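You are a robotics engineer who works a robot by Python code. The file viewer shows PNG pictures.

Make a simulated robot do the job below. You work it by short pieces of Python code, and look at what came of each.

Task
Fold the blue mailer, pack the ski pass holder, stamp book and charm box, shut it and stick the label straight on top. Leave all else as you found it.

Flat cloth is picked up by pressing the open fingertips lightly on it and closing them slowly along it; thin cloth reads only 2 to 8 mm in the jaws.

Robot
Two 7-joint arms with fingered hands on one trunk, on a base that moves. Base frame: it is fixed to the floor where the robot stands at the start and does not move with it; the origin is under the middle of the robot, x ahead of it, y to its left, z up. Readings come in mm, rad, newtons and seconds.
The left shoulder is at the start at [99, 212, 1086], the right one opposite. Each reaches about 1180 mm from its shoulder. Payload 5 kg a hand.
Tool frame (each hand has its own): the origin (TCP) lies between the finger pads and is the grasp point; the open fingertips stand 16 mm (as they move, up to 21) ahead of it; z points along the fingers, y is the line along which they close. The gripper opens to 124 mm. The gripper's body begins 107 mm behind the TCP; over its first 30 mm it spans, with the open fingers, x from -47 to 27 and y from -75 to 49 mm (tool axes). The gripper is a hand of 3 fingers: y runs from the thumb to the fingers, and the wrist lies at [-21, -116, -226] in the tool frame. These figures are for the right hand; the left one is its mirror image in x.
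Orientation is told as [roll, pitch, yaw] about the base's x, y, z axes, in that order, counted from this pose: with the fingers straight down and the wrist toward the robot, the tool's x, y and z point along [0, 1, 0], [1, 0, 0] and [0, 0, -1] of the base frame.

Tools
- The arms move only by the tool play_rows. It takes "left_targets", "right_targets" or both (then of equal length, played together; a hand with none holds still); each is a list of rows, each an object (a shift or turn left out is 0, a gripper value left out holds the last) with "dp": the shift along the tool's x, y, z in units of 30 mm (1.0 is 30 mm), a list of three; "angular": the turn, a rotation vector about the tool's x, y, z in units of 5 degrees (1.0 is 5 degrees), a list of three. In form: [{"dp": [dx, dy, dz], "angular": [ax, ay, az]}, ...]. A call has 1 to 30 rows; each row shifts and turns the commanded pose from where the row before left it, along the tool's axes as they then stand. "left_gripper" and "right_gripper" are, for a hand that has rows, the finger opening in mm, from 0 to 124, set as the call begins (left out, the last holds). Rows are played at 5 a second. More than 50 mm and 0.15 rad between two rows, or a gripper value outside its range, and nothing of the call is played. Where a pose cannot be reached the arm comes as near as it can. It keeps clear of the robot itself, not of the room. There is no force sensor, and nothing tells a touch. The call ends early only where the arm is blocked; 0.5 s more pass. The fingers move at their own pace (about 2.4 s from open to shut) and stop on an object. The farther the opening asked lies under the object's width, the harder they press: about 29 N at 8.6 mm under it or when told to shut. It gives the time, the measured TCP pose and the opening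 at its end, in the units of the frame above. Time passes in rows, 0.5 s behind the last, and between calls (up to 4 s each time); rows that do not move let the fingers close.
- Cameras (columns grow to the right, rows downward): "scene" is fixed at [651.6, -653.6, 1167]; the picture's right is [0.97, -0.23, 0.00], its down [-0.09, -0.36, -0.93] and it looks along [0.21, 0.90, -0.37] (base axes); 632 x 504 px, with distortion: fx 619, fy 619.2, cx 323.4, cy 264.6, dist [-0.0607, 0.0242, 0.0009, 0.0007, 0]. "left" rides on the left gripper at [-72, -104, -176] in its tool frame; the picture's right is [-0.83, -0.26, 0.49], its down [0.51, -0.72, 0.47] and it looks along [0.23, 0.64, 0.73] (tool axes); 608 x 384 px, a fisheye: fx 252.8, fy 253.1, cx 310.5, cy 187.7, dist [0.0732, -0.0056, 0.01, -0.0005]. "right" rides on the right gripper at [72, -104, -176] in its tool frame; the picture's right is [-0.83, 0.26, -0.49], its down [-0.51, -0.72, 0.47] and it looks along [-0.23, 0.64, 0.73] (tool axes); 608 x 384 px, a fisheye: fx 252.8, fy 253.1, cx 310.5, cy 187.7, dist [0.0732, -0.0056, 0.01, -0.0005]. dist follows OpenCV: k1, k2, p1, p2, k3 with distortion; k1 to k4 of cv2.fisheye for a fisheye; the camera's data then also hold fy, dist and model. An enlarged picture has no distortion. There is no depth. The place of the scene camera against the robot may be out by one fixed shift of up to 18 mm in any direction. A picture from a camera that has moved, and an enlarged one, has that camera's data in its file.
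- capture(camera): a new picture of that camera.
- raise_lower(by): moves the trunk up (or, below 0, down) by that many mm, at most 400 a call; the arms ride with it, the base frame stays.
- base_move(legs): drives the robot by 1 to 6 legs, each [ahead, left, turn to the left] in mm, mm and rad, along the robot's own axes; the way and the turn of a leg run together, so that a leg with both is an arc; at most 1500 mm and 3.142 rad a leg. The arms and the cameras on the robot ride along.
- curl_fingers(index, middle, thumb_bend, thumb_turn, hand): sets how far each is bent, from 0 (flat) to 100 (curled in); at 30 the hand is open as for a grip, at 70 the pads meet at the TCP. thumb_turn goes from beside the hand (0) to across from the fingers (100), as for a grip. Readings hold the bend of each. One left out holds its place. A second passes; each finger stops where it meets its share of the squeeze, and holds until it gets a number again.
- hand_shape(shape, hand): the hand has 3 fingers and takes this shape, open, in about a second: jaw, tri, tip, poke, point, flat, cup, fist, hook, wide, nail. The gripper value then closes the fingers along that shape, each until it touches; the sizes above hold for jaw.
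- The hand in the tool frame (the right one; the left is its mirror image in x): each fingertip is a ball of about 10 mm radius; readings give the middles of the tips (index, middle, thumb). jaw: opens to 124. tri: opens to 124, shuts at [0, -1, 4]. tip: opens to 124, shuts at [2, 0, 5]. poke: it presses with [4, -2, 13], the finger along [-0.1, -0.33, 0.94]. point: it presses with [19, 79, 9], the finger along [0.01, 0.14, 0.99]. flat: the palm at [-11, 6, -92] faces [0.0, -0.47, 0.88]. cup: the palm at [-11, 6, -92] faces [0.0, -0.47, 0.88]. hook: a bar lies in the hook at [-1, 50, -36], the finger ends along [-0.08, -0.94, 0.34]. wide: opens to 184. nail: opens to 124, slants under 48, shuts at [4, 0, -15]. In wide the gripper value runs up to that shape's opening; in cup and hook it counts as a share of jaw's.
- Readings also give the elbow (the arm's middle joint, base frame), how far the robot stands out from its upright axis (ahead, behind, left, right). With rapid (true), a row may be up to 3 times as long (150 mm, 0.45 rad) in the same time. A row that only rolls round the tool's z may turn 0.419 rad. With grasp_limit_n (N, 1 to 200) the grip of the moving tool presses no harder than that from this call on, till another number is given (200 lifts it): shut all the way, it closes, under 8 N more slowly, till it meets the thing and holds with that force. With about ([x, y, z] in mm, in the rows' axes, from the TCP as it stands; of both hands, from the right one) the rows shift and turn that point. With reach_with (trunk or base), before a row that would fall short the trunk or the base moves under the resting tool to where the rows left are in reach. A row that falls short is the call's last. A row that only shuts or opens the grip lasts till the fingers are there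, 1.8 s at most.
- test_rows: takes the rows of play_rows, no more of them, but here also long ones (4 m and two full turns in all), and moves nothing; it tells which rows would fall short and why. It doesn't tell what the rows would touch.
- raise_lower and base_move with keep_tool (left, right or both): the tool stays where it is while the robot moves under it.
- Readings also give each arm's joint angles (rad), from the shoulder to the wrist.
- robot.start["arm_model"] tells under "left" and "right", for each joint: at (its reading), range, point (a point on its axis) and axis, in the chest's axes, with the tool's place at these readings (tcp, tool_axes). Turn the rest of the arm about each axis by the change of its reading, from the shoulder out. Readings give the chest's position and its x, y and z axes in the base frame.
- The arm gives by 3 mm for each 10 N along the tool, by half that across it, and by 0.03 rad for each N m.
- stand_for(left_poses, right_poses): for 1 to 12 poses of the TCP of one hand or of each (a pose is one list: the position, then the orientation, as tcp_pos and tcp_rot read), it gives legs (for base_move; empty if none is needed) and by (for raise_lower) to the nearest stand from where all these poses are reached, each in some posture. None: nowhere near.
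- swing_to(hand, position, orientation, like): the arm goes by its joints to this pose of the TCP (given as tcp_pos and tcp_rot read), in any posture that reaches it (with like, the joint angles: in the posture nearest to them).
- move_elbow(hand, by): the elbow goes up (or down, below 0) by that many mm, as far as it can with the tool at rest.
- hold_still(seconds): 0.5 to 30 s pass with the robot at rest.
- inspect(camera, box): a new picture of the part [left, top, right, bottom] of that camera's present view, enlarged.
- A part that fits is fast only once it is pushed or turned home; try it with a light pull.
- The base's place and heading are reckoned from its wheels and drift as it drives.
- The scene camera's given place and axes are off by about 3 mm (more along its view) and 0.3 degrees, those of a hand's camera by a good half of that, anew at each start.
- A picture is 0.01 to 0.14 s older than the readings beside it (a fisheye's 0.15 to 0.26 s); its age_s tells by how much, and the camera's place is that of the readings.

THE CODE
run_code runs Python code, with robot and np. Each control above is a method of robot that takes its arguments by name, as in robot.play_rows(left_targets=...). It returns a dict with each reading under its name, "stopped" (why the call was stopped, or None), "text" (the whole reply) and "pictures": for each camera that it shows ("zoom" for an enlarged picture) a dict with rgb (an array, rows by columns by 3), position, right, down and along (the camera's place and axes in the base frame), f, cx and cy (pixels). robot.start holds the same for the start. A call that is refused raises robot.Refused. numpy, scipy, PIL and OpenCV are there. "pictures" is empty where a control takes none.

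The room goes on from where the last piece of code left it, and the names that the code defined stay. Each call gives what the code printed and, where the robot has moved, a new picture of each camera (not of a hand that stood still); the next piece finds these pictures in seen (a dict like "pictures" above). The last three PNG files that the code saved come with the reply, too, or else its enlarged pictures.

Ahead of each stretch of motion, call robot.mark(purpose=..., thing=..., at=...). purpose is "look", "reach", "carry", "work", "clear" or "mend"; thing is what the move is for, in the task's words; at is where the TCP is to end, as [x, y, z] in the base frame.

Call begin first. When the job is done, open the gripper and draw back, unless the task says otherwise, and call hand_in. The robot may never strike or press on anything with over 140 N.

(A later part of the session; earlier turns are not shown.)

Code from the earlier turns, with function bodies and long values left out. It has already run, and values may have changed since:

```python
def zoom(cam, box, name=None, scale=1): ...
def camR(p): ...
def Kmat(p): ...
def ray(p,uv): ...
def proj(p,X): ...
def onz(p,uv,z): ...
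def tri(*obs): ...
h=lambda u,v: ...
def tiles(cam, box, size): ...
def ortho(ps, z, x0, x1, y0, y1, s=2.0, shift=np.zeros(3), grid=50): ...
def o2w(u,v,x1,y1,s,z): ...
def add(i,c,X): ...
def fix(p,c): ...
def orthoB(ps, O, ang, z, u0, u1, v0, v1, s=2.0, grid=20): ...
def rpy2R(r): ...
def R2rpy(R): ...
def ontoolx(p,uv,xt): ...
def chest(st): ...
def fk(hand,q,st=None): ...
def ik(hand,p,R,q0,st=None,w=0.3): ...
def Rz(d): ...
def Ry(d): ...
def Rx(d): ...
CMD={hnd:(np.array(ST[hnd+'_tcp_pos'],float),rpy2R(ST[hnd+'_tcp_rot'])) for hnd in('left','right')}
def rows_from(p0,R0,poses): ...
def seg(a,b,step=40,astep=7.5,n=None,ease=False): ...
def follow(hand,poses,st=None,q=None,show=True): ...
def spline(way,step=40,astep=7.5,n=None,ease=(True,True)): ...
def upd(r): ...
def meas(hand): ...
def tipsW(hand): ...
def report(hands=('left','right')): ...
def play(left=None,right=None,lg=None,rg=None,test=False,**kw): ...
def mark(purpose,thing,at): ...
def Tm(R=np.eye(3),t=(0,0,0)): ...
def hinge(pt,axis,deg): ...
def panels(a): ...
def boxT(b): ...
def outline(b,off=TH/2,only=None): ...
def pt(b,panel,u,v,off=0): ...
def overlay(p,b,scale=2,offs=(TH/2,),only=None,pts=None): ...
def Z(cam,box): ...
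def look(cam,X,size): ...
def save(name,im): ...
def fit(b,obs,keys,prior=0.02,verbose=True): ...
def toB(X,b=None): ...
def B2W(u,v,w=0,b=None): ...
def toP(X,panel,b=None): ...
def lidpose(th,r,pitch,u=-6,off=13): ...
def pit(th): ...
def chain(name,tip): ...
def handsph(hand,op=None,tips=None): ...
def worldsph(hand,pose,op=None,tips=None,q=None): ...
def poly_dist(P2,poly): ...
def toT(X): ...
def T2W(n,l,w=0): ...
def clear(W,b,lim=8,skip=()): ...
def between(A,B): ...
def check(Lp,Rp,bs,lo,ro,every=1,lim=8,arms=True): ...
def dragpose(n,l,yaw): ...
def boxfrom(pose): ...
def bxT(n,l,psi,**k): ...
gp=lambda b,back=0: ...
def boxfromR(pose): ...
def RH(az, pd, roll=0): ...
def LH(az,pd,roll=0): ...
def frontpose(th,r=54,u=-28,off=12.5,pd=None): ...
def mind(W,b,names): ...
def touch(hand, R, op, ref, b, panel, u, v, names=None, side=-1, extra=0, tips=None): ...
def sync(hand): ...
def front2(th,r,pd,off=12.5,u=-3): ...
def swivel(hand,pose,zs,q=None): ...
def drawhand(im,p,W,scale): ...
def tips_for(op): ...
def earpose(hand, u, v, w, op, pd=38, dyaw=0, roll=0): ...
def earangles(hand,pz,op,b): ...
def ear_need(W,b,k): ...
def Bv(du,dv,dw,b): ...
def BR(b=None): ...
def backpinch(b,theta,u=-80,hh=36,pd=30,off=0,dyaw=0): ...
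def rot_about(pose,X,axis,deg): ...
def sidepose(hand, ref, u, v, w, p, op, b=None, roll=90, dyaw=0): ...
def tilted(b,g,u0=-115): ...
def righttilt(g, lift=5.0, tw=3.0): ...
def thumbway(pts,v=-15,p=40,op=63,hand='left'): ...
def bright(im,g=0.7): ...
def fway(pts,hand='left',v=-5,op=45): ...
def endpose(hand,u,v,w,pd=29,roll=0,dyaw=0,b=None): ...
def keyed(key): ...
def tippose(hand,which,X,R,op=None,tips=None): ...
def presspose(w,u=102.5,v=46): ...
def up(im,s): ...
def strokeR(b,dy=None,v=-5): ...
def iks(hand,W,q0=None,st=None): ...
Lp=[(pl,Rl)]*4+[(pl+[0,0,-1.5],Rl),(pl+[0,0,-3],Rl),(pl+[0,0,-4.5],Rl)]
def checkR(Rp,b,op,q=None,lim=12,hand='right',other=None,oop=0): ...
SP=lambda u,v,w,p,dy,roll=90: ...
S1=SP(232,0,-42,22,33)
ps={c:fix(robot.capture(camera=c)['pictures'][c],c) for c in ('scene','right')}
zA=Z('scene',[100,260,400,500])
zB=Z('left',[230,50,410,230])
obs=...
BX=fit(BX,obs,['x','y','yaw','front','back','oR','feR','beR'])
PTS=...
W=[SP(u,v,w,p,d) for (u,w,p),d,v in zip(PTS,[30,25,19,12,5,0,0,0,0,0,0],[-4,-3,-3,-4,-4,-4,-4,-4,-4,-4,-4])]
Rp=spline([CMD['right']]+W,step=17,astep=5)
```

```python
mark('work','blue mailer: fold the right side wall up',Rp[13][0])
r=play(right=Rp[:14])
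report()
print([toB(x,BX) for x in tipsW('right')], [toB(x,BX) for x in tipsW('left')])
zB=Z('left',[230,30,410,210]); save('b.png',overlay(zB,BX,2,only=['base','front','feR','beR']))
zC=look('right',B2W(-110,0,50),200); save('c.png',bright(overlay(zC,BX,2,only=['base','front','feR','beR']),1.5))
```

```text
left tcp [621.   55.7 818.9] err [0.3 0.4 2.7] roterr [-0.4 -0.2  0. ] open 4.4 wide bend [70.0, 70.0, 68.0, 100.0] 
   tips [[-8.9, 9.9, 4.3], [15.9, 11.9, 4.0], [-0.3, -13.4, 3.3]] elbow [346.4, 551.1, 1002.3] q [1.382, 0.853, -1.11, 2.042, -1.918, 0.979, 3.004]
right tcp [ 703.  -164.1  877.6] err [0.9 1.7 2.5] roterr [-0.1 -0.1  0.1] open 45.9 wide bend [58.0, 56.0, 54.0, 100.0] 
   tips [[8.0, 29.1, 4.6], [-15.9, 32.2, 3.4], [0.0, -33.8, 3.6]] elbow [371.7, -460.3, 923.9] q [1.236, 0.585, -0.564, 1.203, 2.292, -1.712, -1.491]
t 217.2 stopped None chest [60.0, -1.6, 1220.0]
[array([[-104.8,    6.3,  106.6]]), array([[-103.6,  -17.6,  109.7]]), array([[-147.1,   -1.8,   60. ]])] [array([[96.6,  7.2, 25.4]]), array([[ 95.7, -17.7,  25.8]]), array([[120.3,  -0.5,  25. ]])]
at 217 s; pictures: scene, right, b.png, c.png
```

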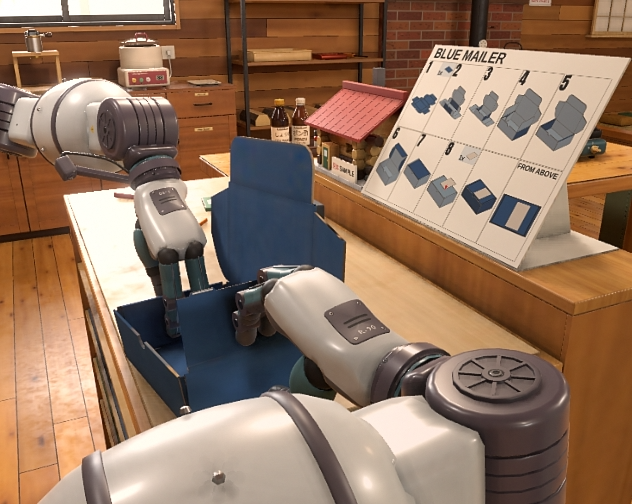

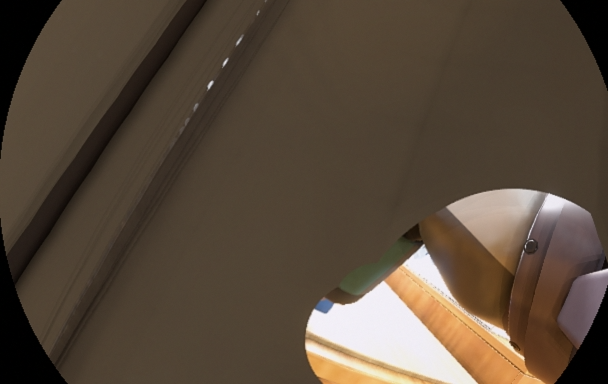

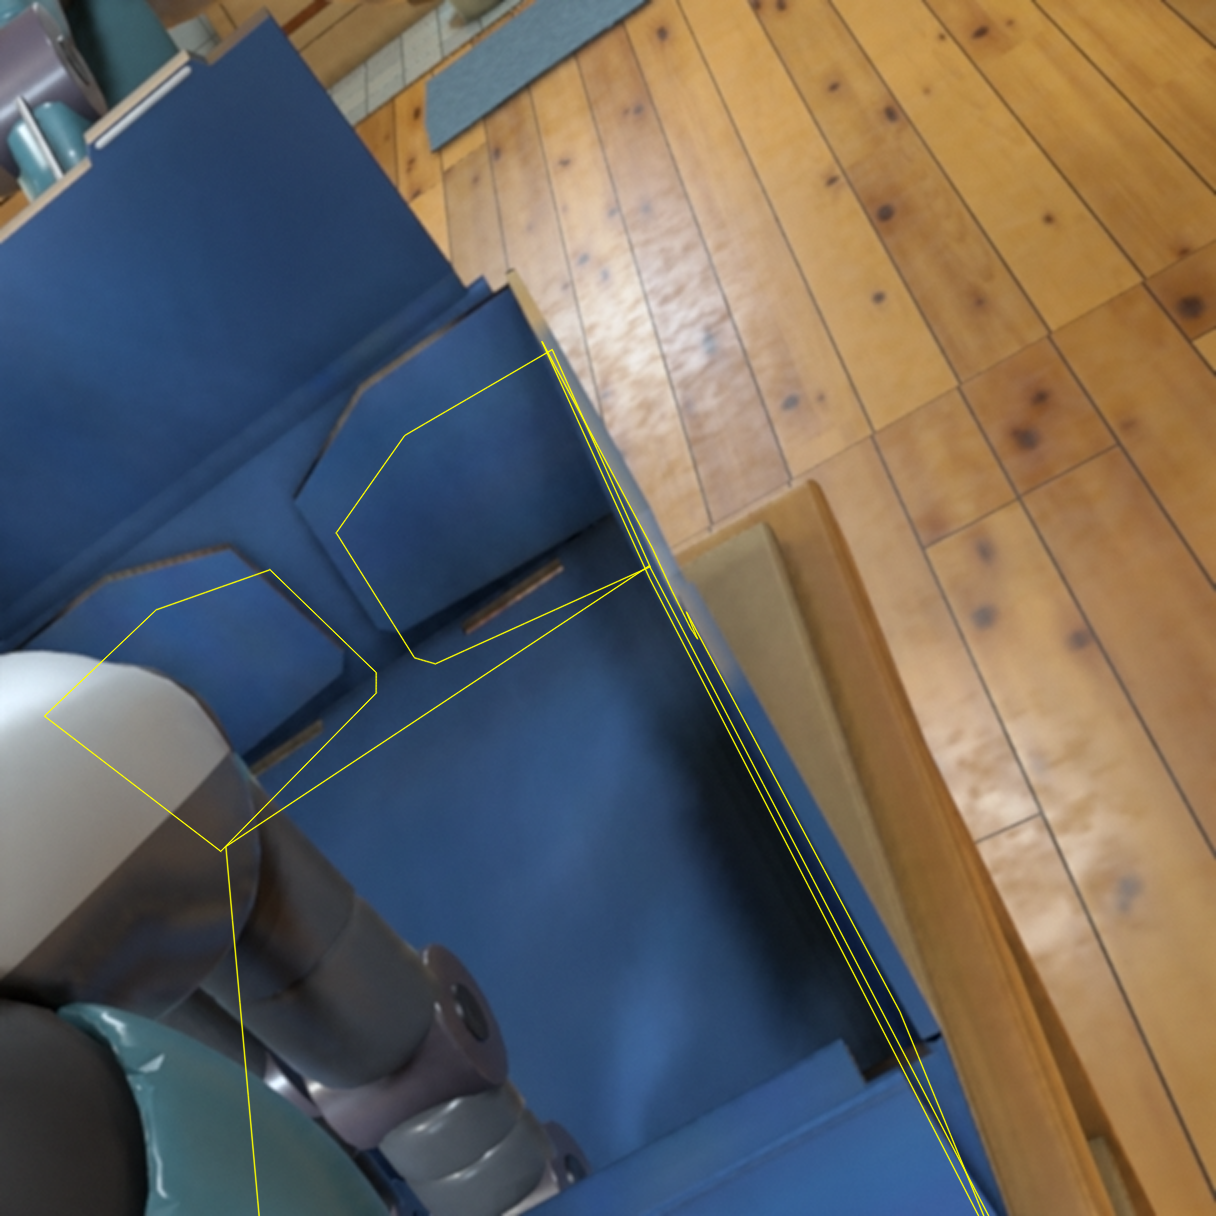

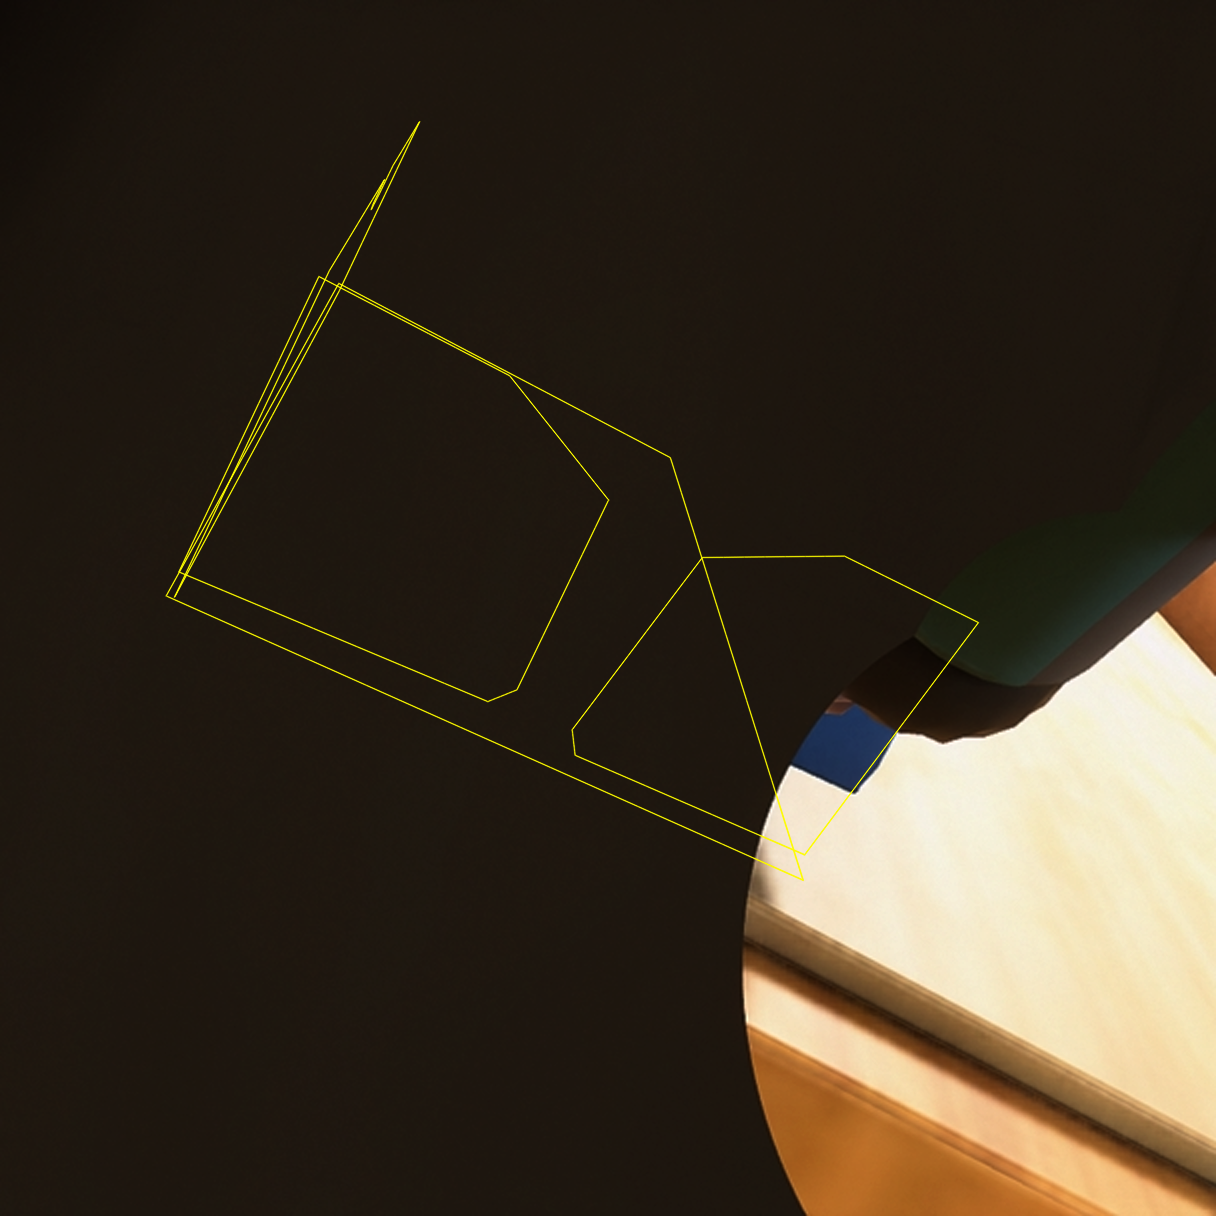

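```python
zA=Z('scene',[100,240,340,432])
obs=[(zB,'base',-101.6,21,1,(466,630)),(zB,'base',-101.6,49,1,(562,567)),(zB,'base',-101.6,-21,1,(322,726)),(zB,'front',-105,129,0,(511,272)),
(zB,'iR',-239,61,1,(270,14)),(zB,'iR',-177.5,63.3,1,(464,288)),(zB,'oR',-171.5,67.7,1,(486,280)),(zB,'feR',-142,124.8,1,(362,390)),(zB,'feR',-167.3,111.7,1,(297,497)),(zB,'beR',-142,-124.8,1,(107,581)),(zB,'beR',-167.3,-111.7,1,(230,548)),(zB,'iR',-242,46,1,(187,60)),(zB,'iR',-242,24,1,(87,143))]
b3=fit(dict(BX,oR=85,sR=10,iR=10),obs,['x','y','z','yaw','rx','ry','oR','sR','iR','feR','beR'],prior=0.05)
save('a.png',bright(overlay(zA,b3,2,pts=tipsW('right')),1.4)); save('b.png',overlay(zB,b3,2))
```

```text
{'x': 657.6, 'y': -44.4, 'z': 800.8, 'yaw': 109.7, 'rx': 0.1, 'ry': 4.4, 'oR': 91.4, 'sR': 23.0, 'iR': -11.0, 'feR': 89.5, 'beR': 90.9} res [0.5 0.4 0.7 0.4 0.1 1.3 1.1 0.5 0.9 0.2 0.2 0.3 0.2]
at 217 s; pictures: a.png, b.png
```

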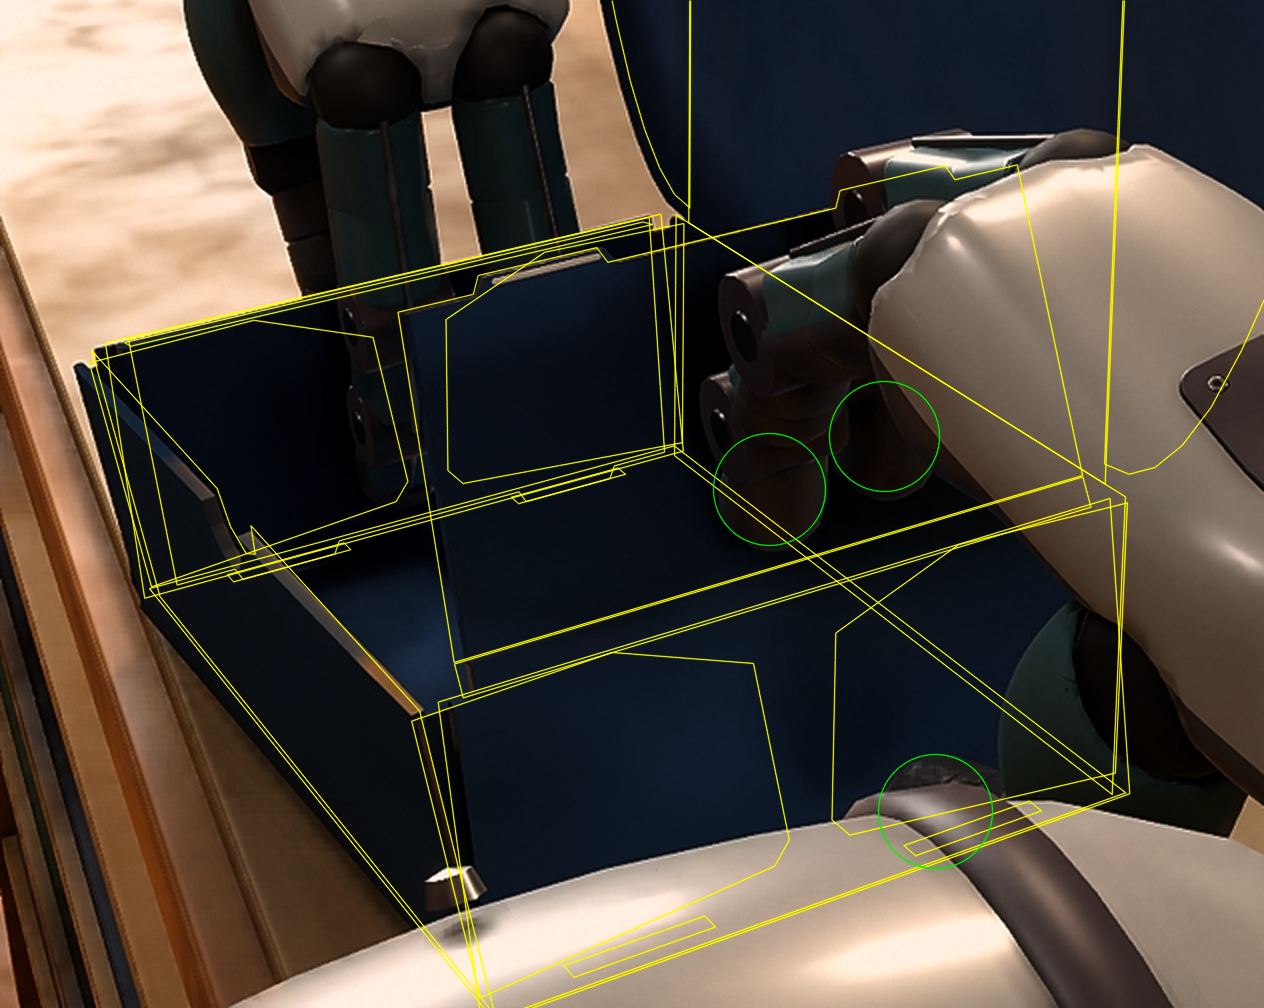

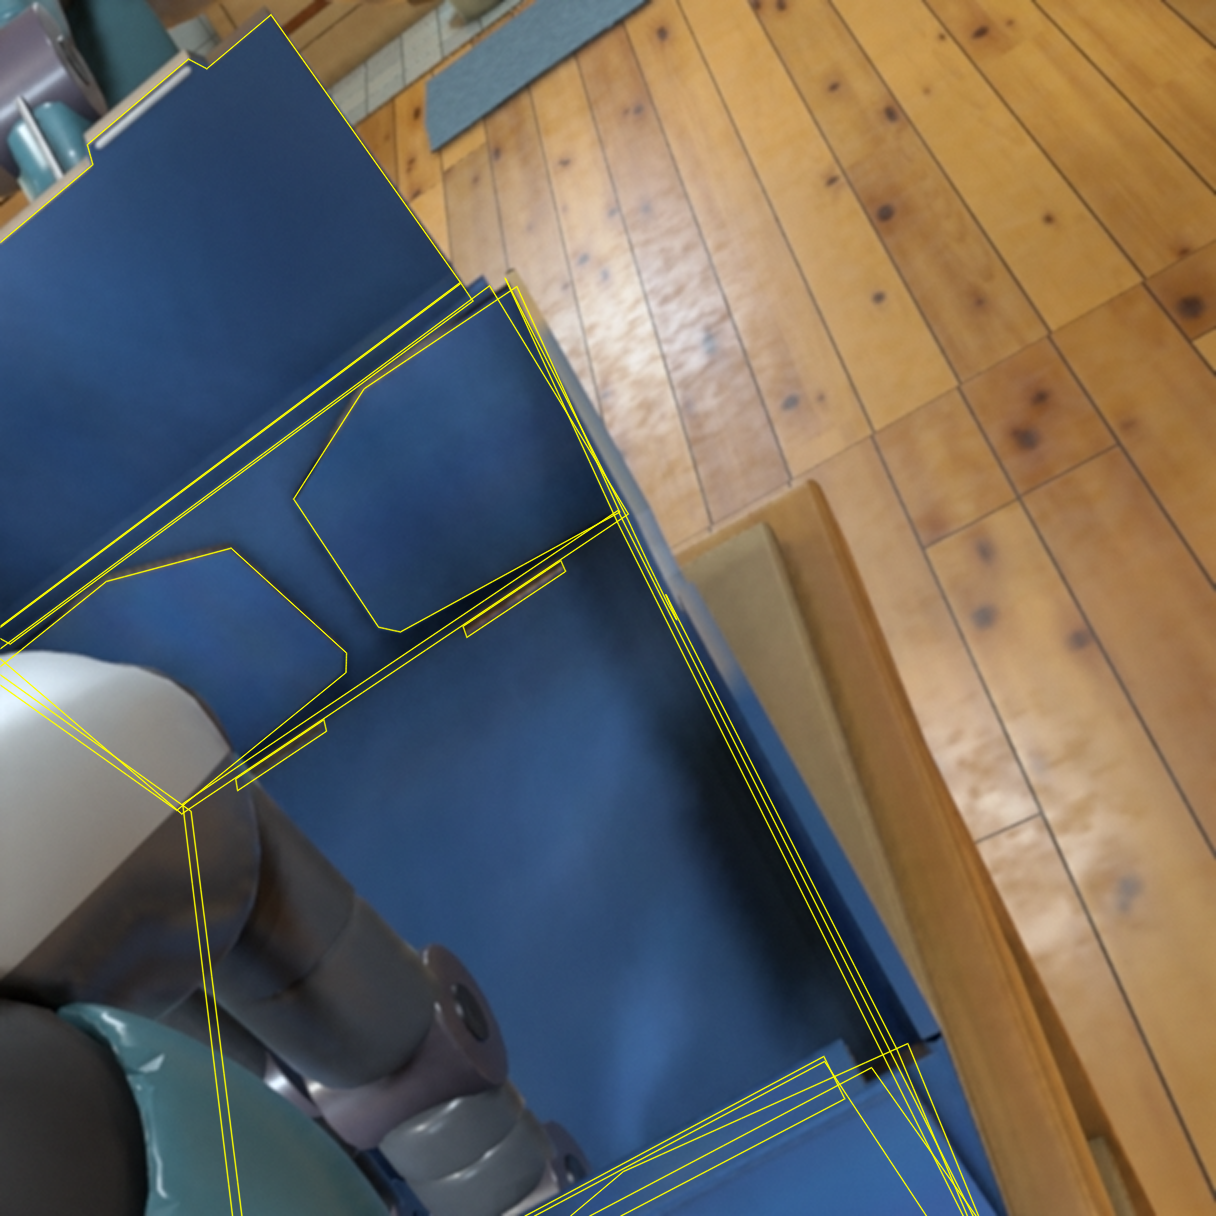

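```python
BX.update(yaw=110.0,x=657.3,y=-44.8,feR=90,beR=90,oR=90)
W=[SP(u,-4,w,p,0) for u,w,p in [(93,100,41),(80,93,42),(70,84.5,51),(63,72.5,63),(58,57,76)]]
Rp=spline([CMD['right']]+W,step=12,astep=5); print(len(Rp))
mark('work','blue mailer: roll the right inner wall in',Rp[-1][0])
r=play(right=Rp)
report()
print([toB(x,BX) for x in tipsW('right')], [toB(x,BX) for x in tipsW('left')])
zB=Z('left',[230,30,410,210]); save('b.png',overlay(zB,BX,2,only=['base','front','feR','beR','oR']))
zA=Z('scene',[100,240,340,432]); save('a.png',bright(overlay(zA,BX,2,only=['base','front','oR']),1.4))
```

```text
11
left tcp [620.8  55.3 818.9] err [0.1 0.  2.7] roterr [-0.1 -0.2 -0.1] open 4.2 wide bend [70.0, 69.0, 69.0, 100.0] 
   tips [[-7.9, 10.2, 3.8], [15.9, 11.9, 4.0], [-0.3, -13.4, 3.3]] elbow [348.9, 549.6, 1002.7] q [1.384, 0.852, -1.112, 2.042, -1.918, 0.983, 3.002]
right tcp [ 689.3 -129.3  848. ] err [0.8 0.3 2.8] roterr [-0.1 -0.   0.1] open 45.8 wide bend [55.0, 55.0, 54.0, 100.0] 
   tips [[8.7, 31.7, 5.3], [-15.8, 32.1, 4.7], [0.0, -33.8, 3.6]] elbow [380.2, -487.3, 961.5] q [1.332, 0.66, -0.761, 1.531, 1.838, -1.548, -1.267]
t 219.8 stopped None chest [59.8, -1.3, 1220.1]
[array([[-58.3,   7.6,  60.7]]), array([[-58. , -16.9,  61.4]]), array([[-122.3,   -1.2,   46.6]])] [array([[95.8,  7.5, 25.9]]), array([[ 95.2, -16.4,  25.8]]), array([[119.7,   0.9,  25.1]])]
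at 220 s; pictures: scene, right, b.png, a.png
```

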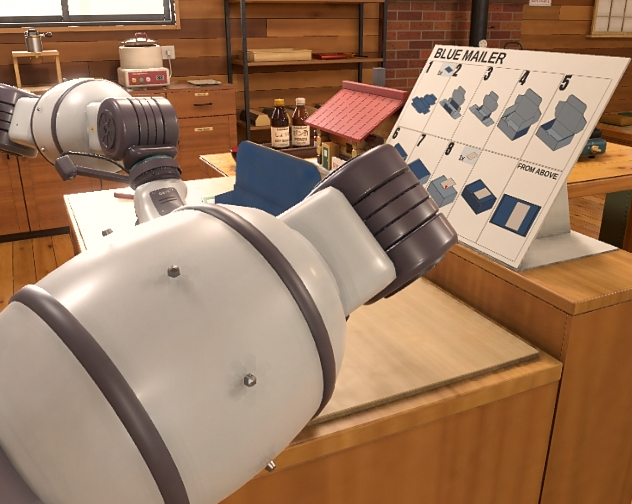

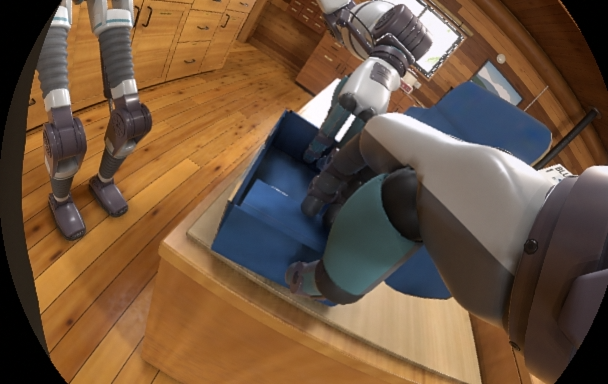

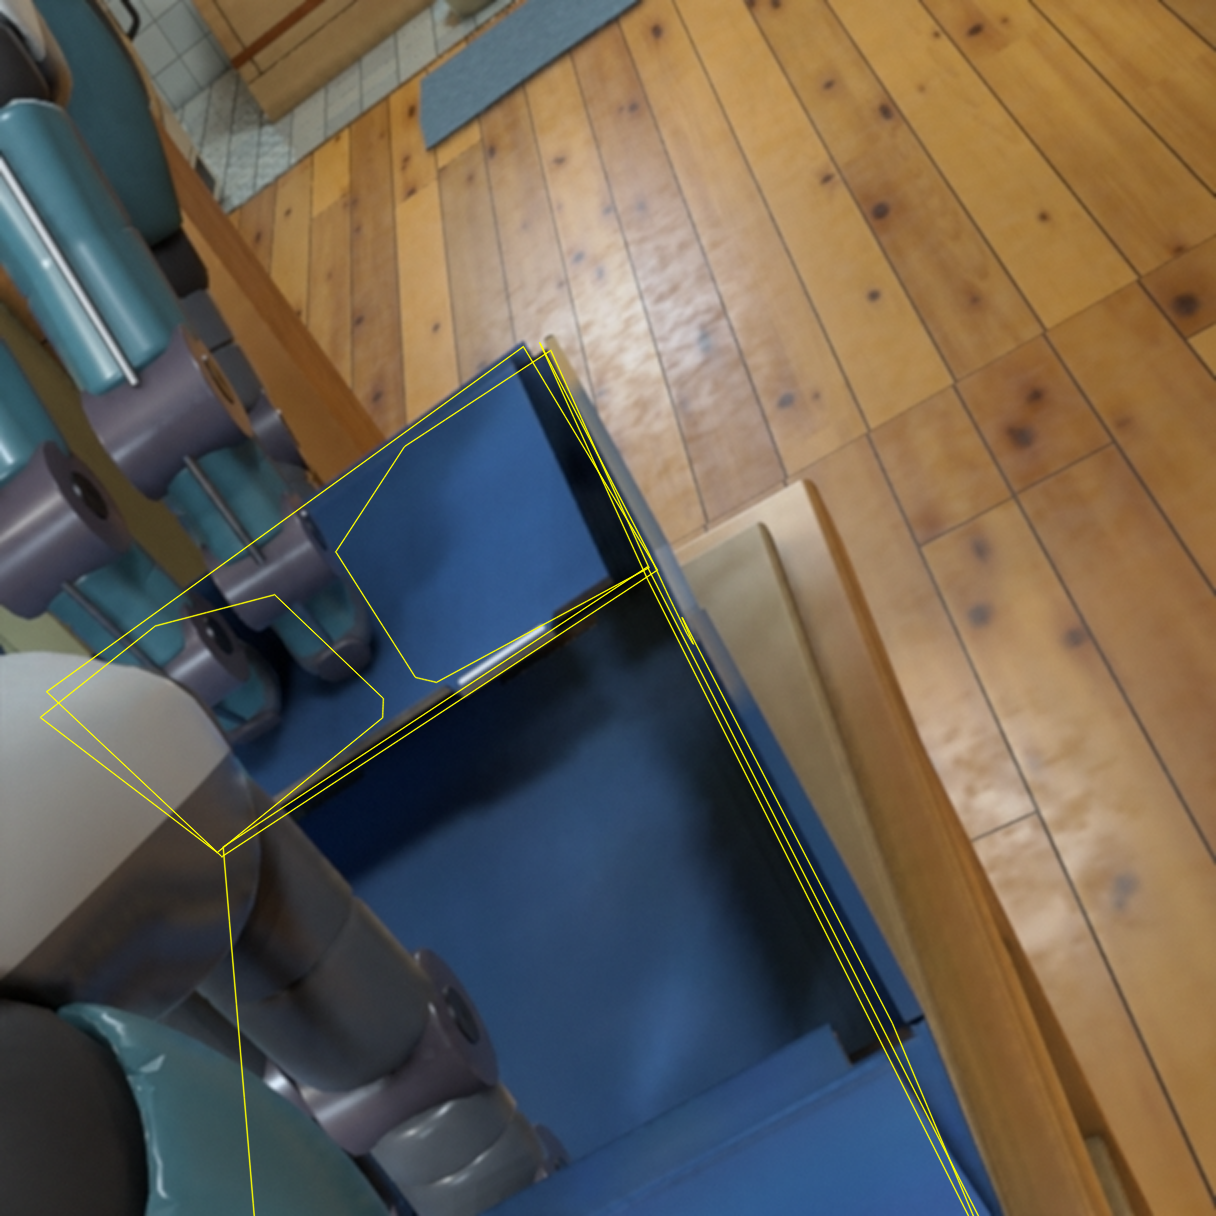

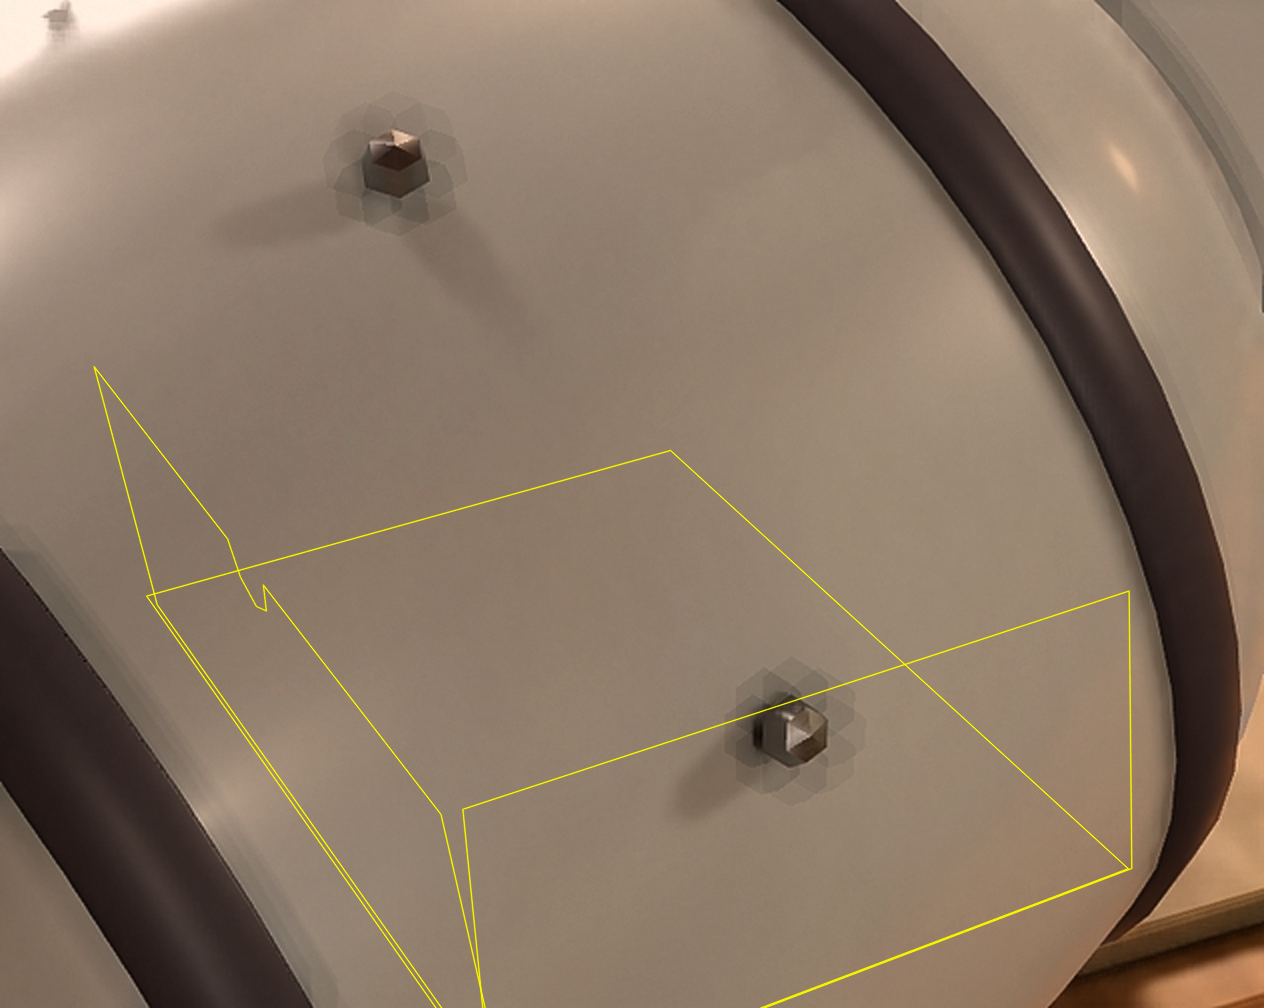

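```python
W=[sidepose('right','tcp',94,-4,41,83,0),sidepose('right','tcp',105,-4,31,87,0)]
Rp=spline([CMD['right']]+W,n=8); Rp+= [Rp[-1]]
mark('work','blue mailer: press the right inner wall out against the ears',Rp[-1][0])
r=play(right=Rp,rg=0,grasp_limit_n=11)
report()
print([toB(x,BX) for x in tipsW('right')], [toB(x,BX) for x in tipsW('left')])
zB=Z('left',[230,30,410,210]); save('b.png',overlay(zB,BX,2,only=['base','front','oR']))
zC=look('left',B2W(-101,35,3),45); save('c.png',up(zC['rgb'],2))
```

```text
left tcp [621.3  55.1 818.9] err [ 0.6 -0.2  2.7] roterr [-0.3 -0.2 -0. ] open 4.1 wide bend [70.0, 69.0, 69.0, 100.0] 
   tips [[-7.9, 10.2, 3.8], [14.1, 11.7, 3.6], [0.6, -12.3, 2.3]] elbow [348.9, 550.7, 1002.7] q [1.386, 0.852, -1.11, 2.044, -1.92, 0.983, 3.005]
right tcp [ 696.7 -142.7  826.6] err [ 1.5  0.3 -0.1] roterr [-0.2 -0.1  0.2] open 29.7 wide bend [63.0, 60.0, 62.0, 100.0] 
   tips [[8.7, 20.9, 3.5], [-14.4, 25.2, 4.0], [0.8, -17.8, 1.4]] elbow [390.2, -489.8, 973.2] q [1.384, 0.674, -0.85, 1.567, 1.691, -1.546, -1.222]
t 222.1 stopped None chest [59.2, -0.7, 1219.4]
[array([[-84.5,   5.2,  34.3]]), array([[-80. , -17.8,  34.1]]), array([[-123.2,   -2.8,   34.5]])] [array([[95.4,  7.1, 25.9]]), array([[ 95. , -15. ,  26.2]]), array([[118.3,  -0.4,  26.1]])]
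at 222 s; pictures: scene, right, b.png, c.png
```

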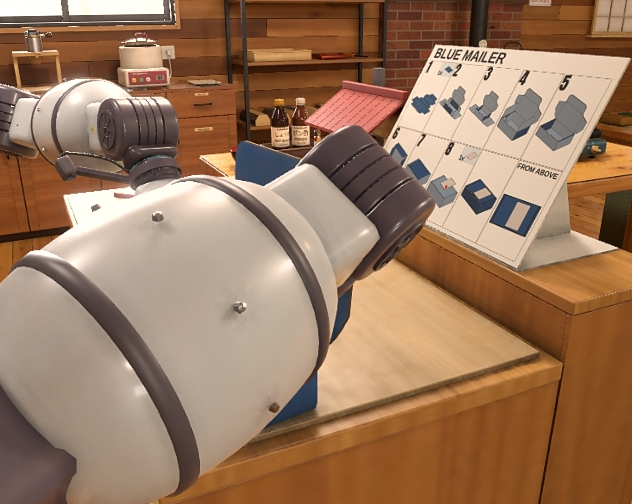

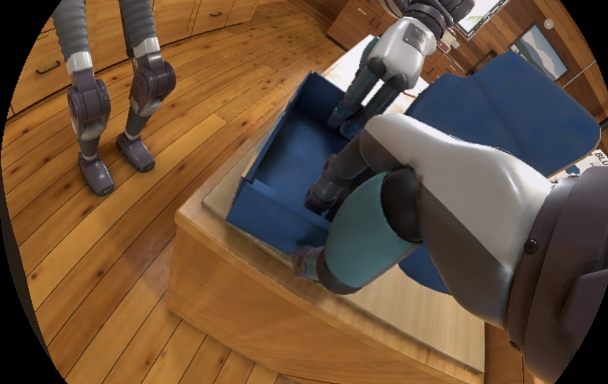

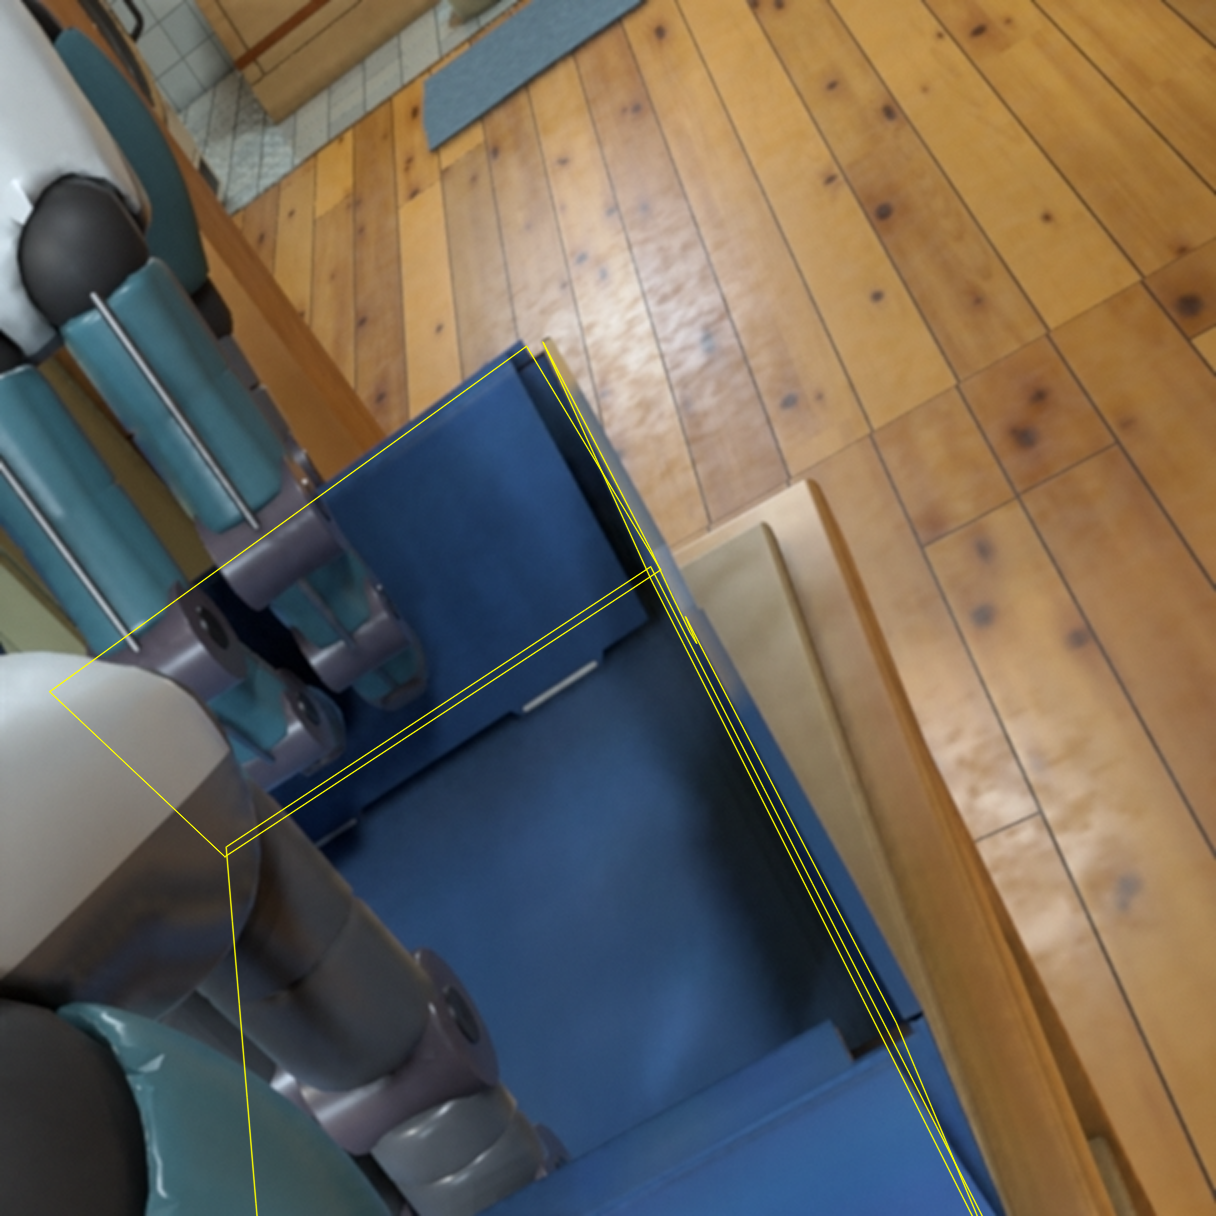

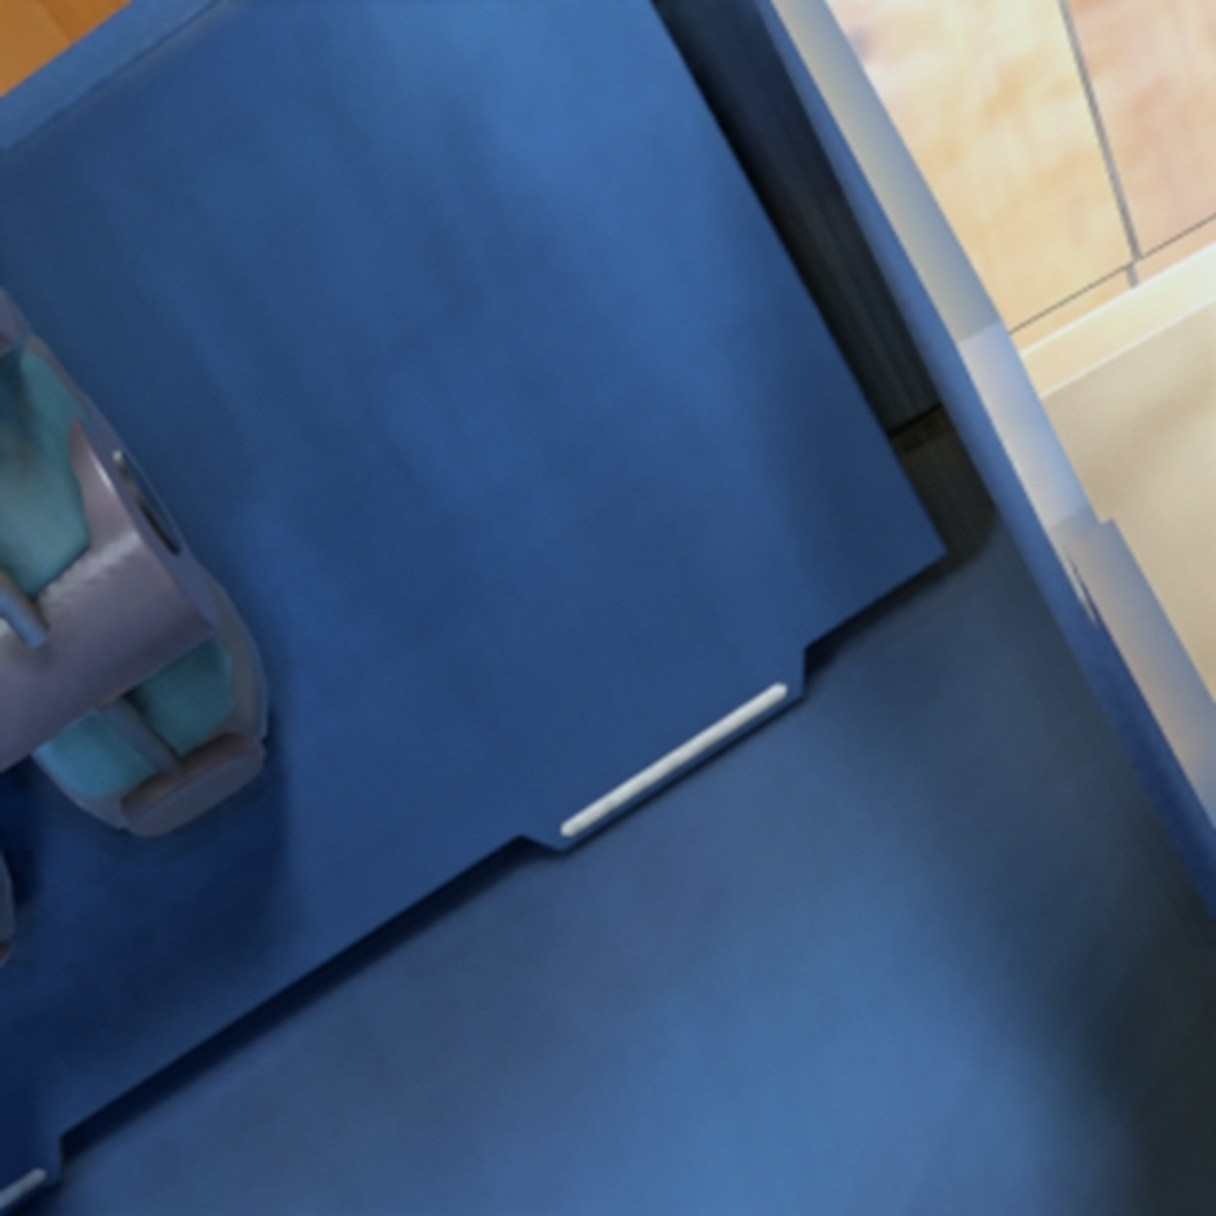

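```python
Pe=sidepose('right','tcp',105.5,-4,23,88,0)
Rp=spline([CMD['right'],Pe],n=4)+[Pe]*2
mark('work','blue mailer: press the right inner wall out against the ears',Pe[0])
r=play(right=Rp,rg=0,grasp_limit_n=20)
report()
print([toB(x,BX) for x in tipsW('right')], [toB(x,BX) for x in tipsW('left')])
zB=Z('left',[230,30,410,210]); save('b.png',overlay(zB,BX,2,only=['base','front','oR']))
zC=look('left',B2W(-101,35,3),45); save('c.png',up(zC['rgb'],2))
```

```text
left tcp [621.1  55.1 818.9] err [ 0.4 -0.2  2.7] roterr [-0.3 -0.4  0.1] open 4.0 wide bend [70.0, 69.0, 69.0, 100.0] 
   tips [[-8.0, 11.2, 4.3], [14.1, 11.7, 3.6], [0.6, -12.3, 2.3]] elbow [348.9, 550.7, 1002.7] q [1.386, 0.85, -1.11, 2.042, -1.92, 0.981, 3.004]
right tcp [ 695.9 -140.7  826.2] err [0.6 2.7 7.5] roterr [ 0.6 -0.1 -0.2] open 21.1 wide bend [65.0, 64.0, 64.0, 100.0] 
   tips [[9.2, 19.8, 5.2], [-16.5, 19.8, 4.1], [1.3, -13.9, 2.6]] elbow [391.7, -486.7, 974.4] q [1.382, 0.674, -0.85, 1.573, 1.682, -1.541, -1.216]
t 223.7 stopped None chest [58.9, 0.3, 1218.3]
[array([[-83.3,   5.6,  32. ]]), array([[-83.4, -20.1,  33.3]]), array([[-117.1,   -2.1,   33.2]])] [array([[94.5,  7.3, 25.4]]), array([[ 95. , -14.8,  26.3]]), array([[118.4,  -0.2,  26.1]])]
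at 224 s; pictures: scene, right, b.png, c.png
```

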